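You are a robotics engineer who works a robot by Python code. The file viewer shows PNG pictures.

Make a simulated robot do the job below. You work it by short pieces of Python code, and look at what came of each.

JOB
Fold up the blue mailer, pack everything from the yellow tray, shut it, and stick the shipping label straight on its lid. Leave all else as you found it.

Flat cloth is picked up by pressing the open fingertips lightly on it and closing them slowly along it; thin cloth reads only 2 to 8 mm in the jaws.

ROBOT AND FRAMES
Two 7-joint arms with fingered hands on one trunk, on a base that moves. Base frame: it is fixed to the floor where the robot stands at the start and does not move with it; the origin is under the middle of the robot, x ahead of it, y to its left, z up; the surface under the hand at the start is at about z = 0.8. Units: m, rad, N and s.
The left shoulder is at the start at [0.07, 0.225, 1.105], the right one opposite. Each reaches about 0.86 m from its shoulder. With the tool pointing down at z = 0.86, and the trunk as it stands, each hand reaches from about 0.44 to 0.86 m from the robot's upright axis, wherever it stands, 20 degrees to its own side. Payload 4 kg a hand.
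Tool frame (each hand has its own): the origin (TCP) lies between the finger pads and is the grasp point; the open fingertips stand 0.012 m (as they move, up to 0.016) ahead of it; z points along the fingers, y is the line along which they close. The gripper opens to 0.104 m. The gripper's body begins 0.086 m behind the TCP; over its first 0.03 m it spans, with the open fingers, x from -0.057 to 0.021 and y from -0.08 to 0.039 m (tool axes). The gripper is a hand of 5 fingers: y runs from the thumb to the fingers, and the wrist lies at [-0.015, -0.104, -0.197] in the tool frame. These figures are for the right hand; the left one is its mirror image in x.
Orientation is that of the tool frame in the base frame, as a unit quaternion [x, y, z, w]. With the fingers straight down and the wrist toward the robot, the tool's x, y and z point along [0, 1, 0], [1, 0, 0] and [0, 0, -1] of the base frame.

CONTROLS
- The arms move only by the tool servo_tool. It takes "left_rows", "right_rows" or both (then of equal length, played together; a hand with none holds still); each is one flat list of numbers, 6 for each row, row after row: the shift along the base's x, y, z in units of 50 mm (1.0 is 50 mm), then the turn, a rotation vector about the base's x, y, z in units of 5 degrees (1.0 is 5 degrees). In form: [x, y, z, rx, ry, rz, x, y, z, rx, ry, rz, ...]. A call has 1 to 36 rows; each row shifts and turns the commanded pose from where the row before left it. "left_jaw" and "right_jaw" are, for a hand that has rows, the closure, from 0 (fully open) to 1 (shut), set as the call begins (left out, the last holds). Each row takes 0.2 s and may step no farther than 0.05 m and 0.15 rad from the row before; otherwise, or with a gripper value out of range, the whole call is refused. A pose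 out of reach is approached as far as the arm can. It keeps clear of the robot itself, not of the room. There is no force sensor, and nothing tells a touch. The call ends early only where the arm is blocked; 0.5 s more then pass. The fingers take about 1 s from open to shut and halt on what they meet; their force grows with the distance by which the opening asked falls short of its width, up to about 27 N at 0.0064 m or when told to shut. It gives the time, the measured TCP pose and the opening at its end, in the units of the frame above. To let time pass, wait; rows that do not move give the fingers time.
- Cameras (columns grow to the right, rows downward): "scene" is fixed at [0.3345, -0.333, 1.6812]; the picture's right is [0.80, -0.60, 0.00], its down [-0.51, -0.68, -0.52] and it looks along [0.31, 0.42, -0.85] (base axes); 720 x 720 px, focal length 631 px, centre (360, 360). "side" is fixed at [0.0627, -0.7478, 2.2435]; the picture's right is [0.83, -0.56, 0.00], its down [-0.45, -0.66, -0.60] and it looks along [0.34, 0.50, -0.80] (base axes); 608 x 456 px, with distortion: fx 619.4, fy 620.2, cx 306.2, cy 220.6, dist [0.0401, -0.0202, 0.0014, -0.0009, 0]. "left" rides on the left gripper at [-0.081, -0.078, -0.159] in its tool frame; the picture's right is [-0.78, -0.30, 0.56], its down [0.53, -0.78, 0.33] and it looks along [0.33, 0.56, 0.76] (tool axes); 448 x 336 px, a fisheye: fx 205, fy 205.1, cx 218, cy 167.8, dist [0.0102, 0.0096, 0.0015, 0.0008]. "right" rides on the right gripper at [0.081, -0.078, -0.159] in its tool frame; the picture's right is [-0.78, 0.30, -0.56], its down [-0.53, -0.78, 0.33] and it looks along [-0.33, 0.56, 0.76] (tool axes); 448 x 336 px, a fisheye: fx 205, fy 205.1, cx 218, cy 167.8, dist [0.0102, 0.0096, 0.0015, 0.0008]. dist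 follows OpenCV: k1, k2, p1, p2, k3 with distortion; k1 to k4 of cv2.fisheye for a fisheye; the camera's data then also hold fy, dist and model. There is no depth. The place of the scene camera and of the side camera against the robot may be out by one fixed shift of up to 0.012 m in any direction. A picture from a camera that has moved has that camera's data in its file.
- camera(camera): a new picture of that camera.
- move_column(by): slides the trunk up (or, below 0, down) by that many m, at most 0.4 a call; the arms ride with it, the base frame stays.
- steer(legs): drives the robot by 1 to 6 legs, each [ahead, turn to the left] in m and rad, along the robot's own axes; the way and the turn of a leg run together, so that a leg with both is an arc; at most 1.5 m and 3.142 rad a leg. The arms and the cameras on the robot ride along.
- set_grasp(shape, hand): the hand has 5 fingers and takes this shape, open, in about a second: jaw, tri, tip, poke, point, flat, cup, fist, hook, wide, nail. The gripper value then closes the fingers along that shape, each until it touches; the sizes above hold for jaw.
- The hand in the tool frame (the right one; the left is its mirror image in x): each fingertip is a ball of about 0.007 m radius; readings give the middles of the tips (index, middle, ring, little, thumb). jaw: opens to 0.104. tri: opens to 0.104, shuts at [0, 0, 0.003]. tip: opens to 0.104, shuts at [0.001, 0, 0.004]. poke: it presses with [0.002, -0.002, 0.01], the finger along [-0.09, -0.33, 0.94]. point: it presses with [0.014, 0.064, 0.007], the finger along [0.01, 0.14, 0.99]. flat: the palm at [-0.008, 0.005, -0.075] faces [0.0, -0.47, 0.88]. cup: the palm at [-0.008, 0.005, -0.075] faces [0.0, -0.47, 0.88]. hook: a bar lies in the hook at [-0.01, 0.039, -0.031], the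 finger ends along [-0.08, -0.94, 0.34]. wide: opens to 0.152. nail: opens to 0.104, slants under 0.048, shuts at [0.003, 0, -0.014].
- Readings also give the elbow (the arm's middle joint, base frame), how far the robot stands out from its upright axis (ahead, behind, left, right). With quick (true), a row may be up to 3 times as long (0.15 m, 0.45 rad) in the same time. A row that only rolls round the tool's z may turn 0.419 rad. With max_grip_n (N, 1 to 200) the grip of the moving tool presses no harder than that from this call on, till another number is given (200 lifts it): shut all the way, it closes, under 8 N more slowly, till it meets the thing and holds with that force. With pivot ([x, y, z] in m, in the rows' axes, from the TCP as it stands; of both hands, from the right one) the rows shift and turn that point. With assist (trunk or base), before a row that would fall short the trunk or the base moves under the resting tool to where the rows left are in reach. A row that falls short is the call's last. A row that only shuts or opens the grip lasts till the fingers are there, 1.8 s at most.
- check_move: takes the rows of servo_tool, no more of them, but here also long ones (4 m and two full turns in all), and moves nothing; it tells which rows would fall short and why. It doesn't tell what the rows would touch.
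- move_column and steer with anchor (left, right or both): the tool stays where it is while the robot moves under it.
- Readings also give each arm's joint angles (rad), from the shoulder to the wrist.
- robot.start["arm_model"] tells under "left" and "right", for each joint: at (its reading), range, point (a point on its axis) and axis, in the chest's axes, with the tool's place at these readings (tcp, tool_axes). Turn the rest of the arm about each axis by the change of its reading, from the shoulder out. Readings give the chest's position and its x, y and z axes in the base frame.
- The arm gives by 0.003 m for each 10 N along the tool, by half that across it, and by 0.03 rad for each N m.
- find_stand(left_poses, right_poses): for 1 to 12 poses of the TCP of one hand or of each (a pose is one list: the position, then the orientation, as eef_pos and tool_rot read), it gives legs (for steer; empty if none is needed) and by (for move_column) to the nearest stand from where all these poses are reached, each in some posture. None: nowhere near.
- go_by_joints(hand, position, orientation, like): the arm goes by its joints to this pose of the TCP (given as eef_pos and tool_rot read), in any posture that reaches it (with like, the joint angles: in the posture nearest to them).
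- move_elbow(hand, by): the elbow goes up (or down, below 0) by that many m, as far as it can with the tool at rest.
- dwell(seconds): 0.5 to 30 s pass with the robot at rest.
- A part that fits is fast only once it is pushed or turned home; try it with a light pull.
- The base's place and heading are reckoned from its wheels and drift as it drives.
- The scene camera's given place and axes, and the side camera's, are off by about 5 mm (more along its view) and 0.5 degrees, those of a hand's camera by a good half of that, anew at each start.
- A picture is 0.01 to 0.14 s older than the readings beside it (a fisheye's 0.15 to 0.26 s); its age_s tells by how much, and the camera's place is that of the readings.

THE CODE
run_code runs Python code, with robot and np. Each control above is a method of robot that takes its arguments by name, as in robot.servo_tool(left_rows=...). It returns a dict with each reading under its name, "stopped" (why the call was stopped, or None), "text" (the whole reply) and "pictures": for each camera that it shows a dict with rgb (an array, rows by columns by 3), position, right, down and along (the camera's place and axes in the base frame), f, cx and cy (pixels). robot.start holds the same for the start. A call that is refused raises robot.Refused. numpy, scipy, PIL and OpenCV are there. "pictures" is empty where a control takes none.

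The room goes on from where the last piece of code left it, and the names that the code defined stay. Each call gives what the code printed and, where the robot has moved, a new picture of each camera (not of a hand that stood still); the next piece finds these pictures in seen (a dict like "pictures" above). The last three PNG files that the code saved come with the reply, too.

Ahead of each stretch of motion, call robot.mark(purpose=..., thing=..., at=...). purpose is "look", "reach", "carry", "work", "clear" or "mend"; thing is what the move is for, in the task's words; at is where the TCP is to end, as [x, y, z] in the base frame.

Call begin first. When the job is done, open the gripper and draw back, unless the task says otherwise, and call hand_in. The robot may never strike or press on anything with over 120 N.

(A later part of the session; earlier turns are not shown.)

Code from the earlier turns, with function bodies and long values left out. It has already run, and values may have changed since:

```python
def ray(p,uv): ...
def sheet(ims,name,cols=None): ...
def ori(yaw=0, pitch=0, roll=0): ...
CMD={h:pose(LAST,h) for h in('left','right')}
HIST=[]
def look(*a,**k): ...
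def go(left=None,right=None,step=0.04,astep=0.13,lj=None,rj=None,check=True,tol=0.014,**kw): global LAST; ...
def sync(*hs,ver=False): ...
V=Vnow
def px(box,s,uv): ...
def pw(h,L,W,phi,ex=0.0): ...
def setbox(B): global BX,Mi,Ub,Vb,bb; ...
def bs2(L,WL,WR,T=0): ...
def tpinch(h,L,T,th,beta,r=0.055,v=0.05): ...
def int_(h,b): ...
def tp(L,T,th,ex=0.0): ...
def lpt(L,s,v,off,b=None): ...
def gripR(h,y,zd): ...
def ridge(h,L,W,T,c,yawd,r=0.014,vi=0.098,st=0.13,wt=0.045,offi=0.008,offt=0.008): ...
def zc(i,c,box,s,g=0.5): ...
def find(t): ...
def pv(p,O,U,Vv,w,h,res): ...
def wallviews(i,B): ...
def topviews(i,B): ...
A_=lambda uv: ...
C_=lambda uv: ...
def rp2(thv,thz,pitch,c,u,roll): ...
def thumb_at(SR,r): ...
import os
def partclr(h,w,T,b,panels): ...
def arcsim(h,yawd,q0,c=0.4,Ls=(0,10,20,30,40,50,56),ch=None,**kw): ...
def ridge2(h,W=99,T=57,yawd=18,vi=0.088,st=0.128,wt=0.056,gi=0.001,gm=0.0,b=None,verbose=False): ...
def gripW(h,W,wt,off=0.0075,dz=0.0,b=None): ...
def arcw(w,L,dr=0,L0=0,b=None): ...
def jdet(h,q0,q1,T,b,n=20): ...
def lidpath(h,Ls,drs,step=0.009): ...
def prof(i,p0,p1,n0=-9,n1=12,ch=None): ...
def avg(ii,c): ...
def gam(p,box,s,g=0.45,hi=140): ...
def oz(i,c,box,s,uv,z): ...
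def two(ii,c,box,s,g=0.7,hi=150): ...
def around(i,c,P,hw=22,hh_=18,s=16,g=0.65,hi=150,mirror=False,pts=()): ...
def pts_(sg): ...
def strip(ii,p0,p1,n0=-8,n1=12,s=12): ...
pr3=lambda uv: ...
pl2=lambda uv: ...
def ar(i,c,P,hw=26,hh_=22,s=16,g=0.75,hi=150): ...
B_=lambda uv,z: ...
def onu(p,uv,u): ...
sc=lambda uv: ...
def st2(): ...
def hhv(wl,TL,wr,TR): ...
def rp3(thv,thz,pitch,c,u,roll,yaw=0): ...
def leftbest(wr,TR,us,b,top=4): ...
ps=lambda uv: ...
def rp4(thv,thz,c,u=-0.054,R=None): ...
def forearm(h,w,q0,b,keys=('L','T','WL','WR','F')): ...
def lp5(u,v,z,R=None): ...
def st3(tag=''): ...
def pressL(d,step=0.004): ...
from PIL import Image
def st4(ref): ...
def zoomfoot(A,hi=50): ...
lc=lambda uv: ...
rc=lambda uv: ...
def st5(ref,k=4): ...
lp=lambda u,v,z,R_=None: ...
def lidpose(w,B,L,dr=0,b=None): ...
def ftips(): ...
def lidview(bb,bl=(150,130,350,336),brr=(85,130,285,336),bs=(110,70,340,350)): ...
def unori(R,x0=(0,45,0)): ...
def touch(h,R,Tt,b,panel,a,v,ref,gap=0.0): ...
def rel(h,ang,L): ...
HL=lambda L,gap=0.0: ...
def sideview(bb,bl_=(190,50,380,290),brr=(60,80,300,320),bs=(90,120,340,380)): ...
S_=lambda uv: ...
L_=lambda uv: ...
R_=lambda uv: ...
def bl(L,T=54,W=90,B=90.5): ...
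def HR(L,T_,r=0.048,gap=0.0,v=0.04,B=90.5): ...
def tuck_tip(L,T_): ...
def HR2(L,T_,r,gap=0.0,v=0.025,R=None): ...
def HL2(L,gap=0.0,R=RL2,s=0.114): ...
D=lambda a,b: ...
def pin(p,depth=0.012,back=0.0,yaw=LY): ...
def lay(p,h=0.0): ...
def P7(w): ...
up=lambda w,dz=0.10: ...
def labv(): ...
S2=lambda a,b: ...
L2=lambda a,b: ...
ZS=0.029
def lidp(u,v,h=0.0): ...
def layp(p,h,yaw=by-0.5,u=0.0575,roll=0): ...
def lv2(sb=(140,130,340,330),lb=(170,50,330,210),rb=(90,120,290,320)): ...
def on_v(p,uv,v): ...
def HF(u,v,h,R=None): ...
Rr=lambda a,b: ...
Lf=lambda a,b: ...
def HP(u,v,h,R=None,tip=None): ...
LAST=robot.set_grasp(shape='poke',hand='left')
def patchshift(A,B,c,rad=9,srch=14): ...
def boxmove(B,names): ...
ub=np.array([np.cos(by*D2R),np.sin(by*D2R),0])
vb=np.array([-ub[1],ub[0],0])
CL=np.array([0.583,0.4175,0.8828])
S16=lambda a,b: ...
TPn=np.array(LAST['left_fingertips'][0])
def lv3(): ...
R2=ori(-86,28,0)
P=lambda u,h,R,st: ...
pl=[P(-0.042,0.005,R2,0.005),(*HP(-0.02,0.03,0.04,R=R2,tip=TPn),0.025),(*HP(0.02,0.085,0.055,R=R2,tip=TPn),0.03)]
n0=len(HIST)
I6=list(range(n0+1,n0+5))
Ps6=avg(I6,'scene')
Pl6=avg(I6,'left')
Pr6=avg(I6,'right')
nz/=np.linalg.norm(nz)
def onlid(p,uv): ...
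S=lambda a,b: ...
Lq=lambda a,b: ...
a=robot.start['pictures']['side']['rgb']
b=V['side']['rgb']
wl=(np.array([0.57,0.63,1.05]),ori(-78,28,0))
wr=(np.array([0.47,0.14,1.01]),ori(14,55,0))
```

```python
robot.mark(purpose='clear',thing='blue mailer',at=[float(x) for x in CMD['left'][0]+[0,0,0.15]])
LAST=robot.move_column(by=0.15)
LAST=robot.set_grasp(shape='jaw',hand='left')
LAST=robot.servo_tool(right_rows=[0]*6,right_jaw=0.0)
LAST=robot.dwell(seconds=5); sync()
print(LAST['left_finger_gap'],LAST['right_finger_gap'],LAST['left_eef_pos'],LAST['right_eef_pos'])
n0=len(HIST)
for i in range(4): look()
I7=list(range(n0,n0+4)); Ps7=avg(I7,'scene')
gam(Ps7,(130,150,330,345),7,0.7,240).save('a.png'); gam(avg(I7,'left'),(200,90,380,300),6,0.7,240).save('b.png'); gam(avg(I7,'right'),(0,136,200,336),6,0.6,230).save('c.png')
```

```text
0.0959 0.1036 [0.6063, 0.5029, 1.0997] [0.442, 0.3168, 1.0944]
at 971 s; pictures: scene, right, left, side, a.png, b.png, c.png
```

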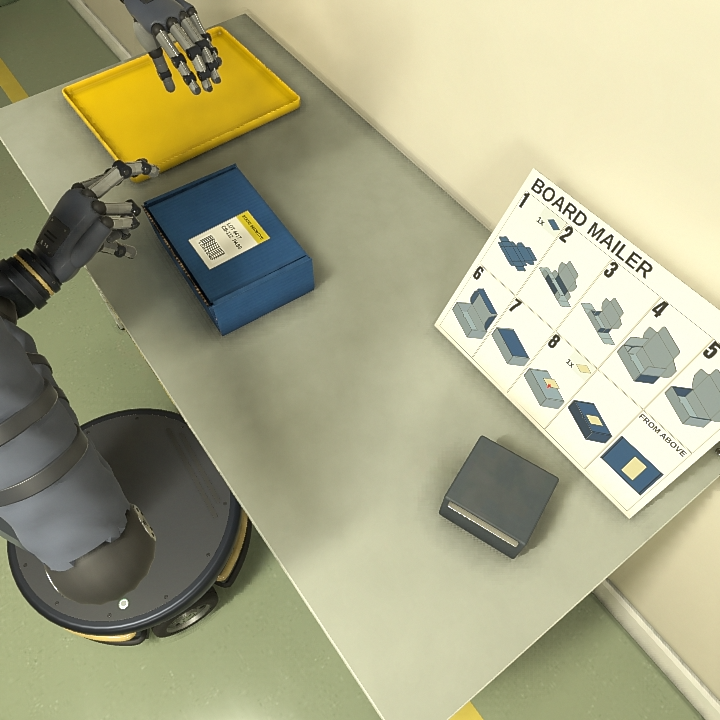

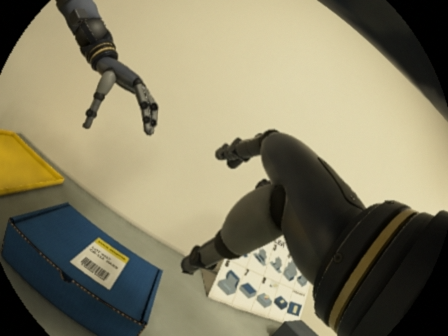

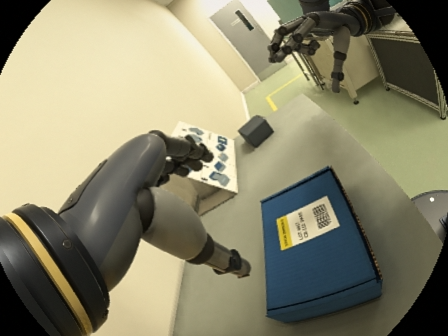

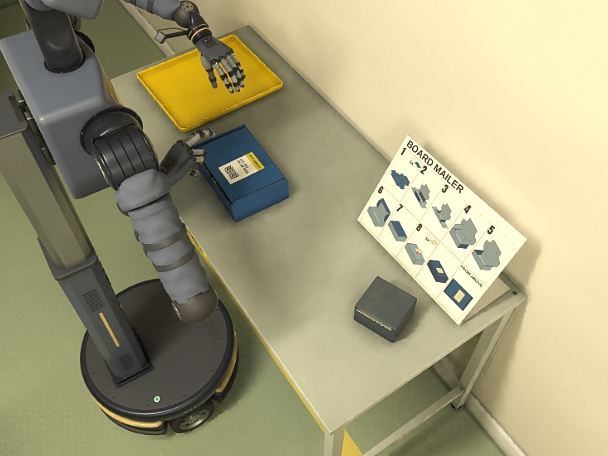

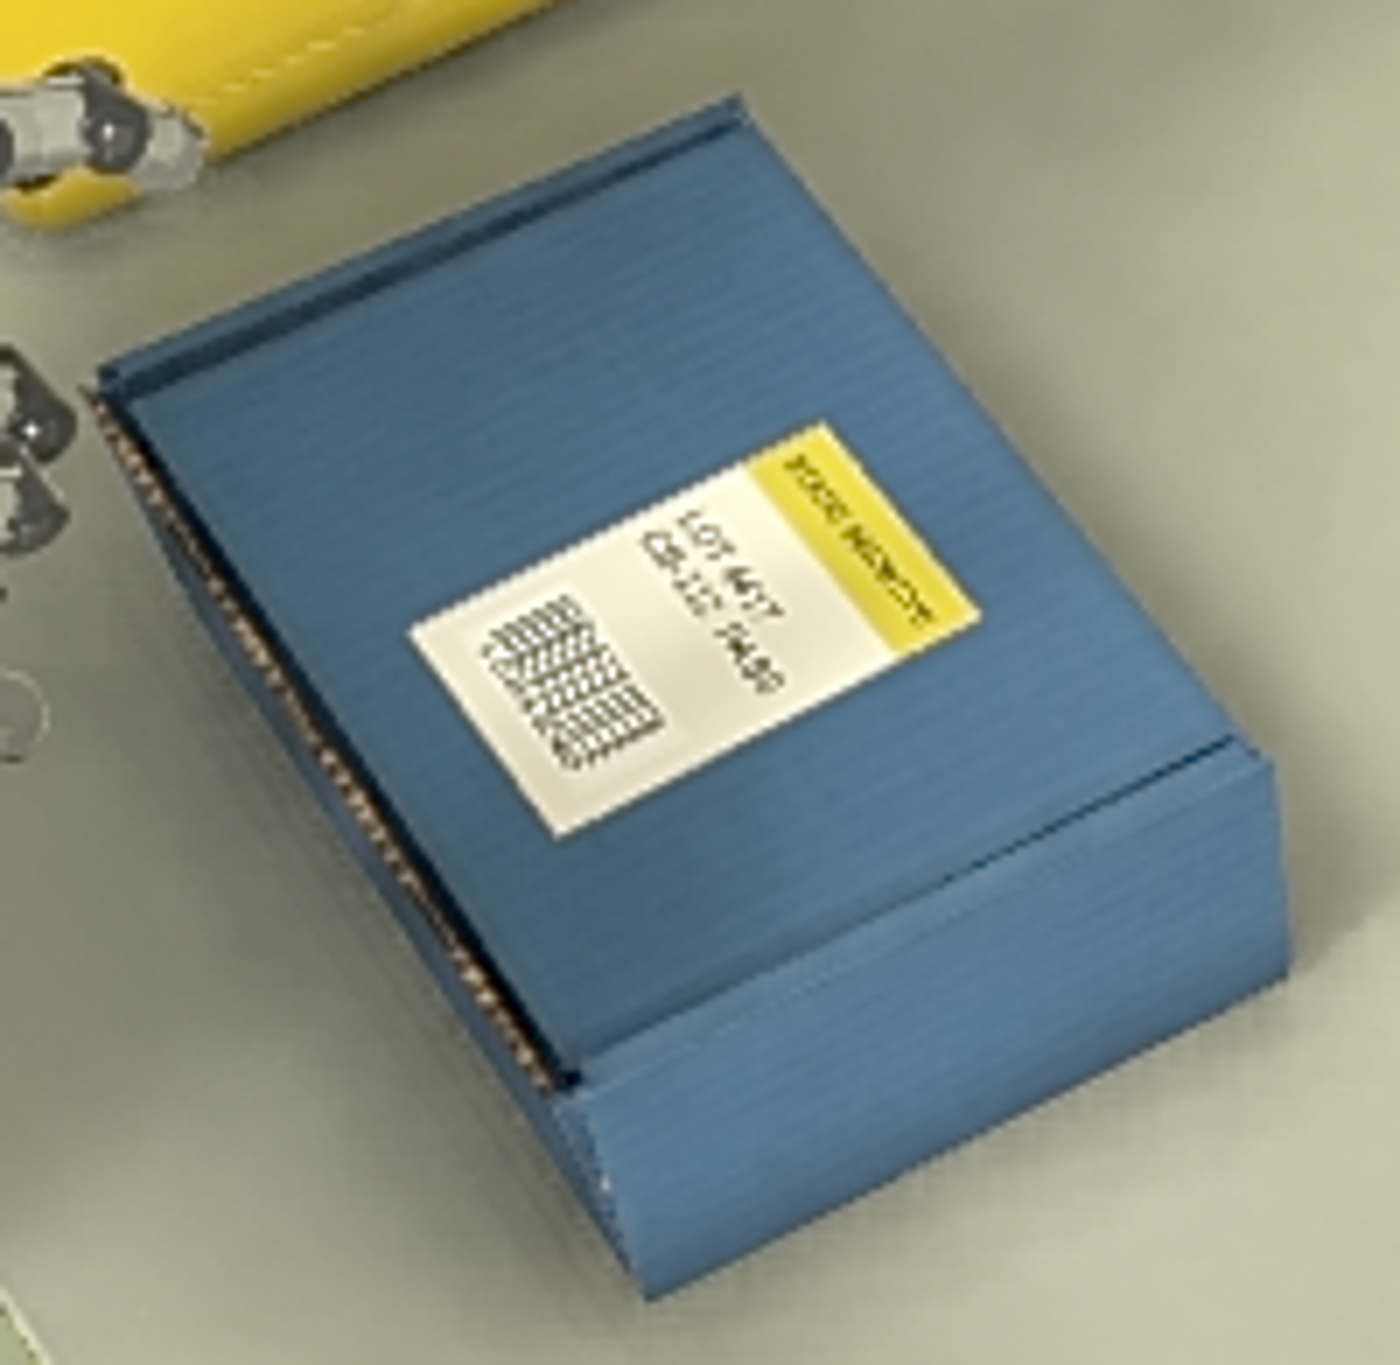

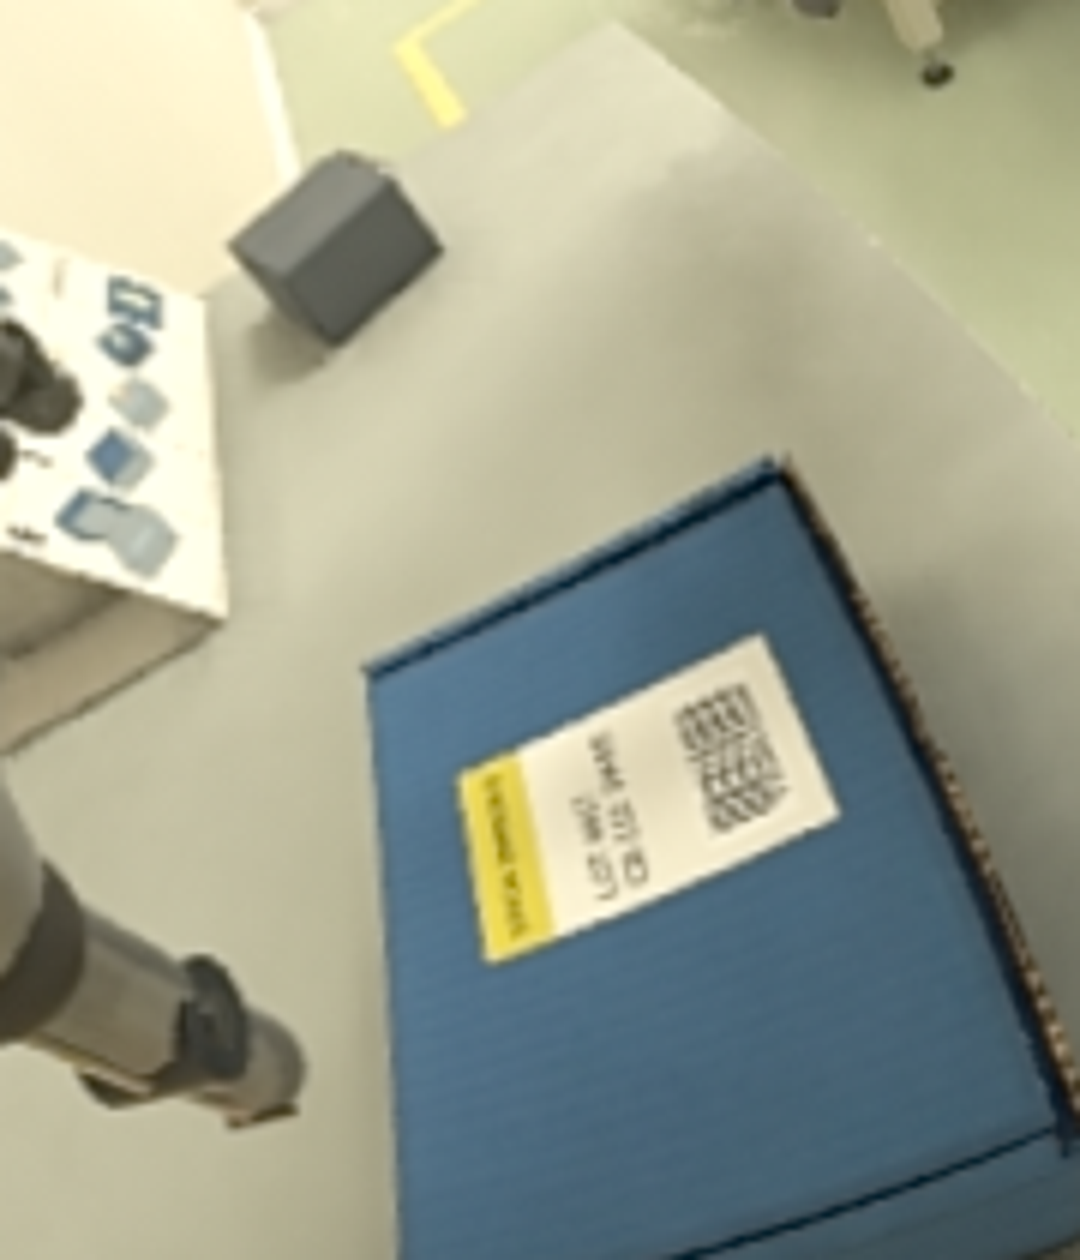

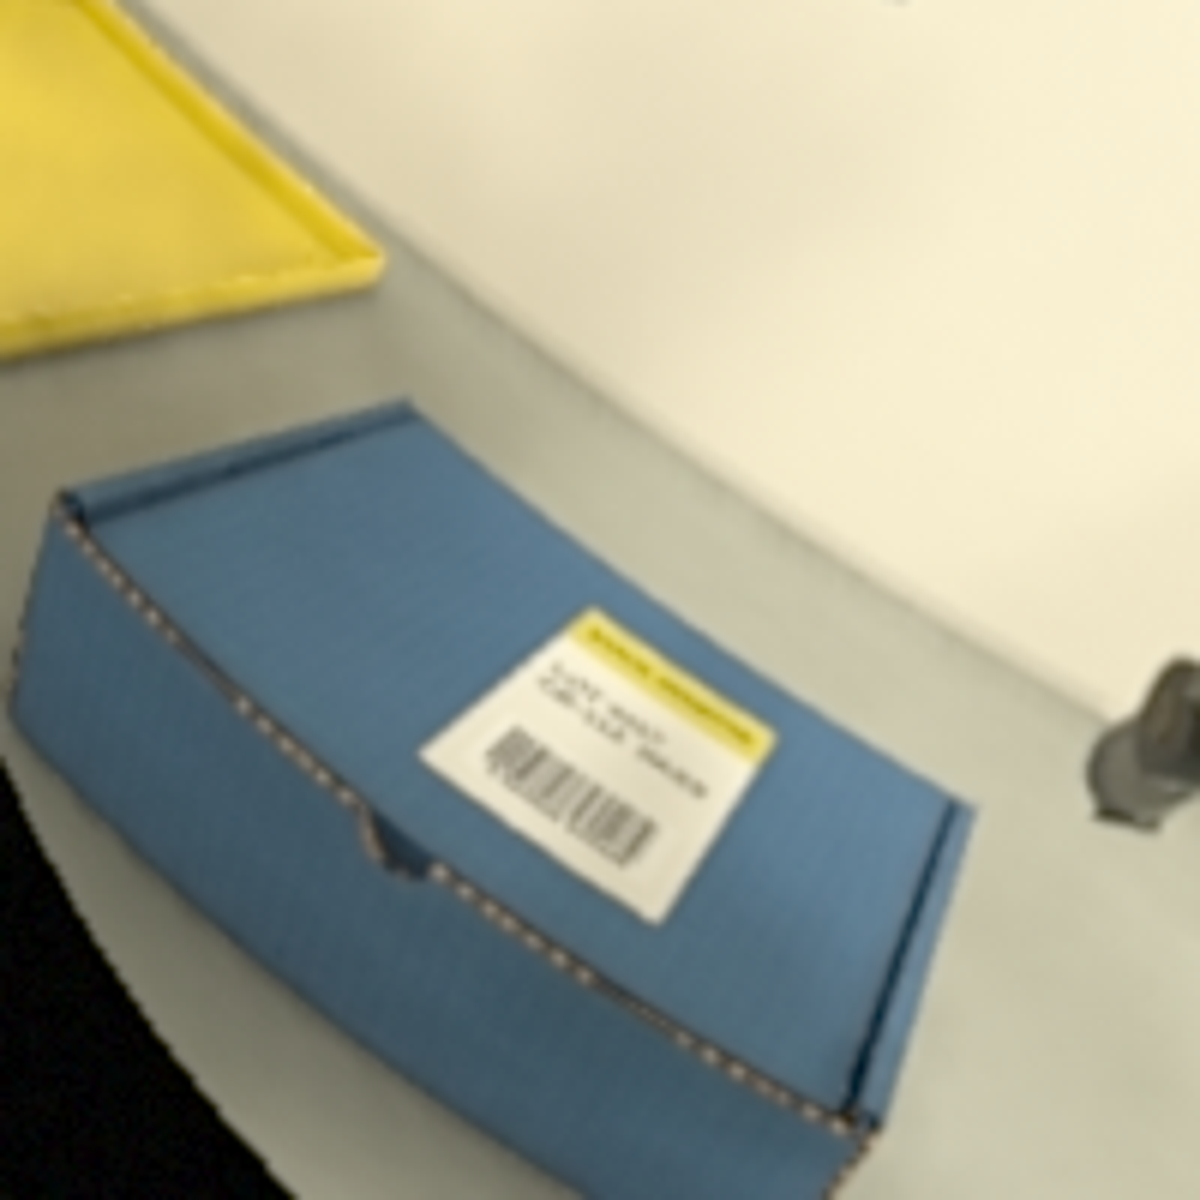

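Request:
hand_in()

```text
Handed in.
```

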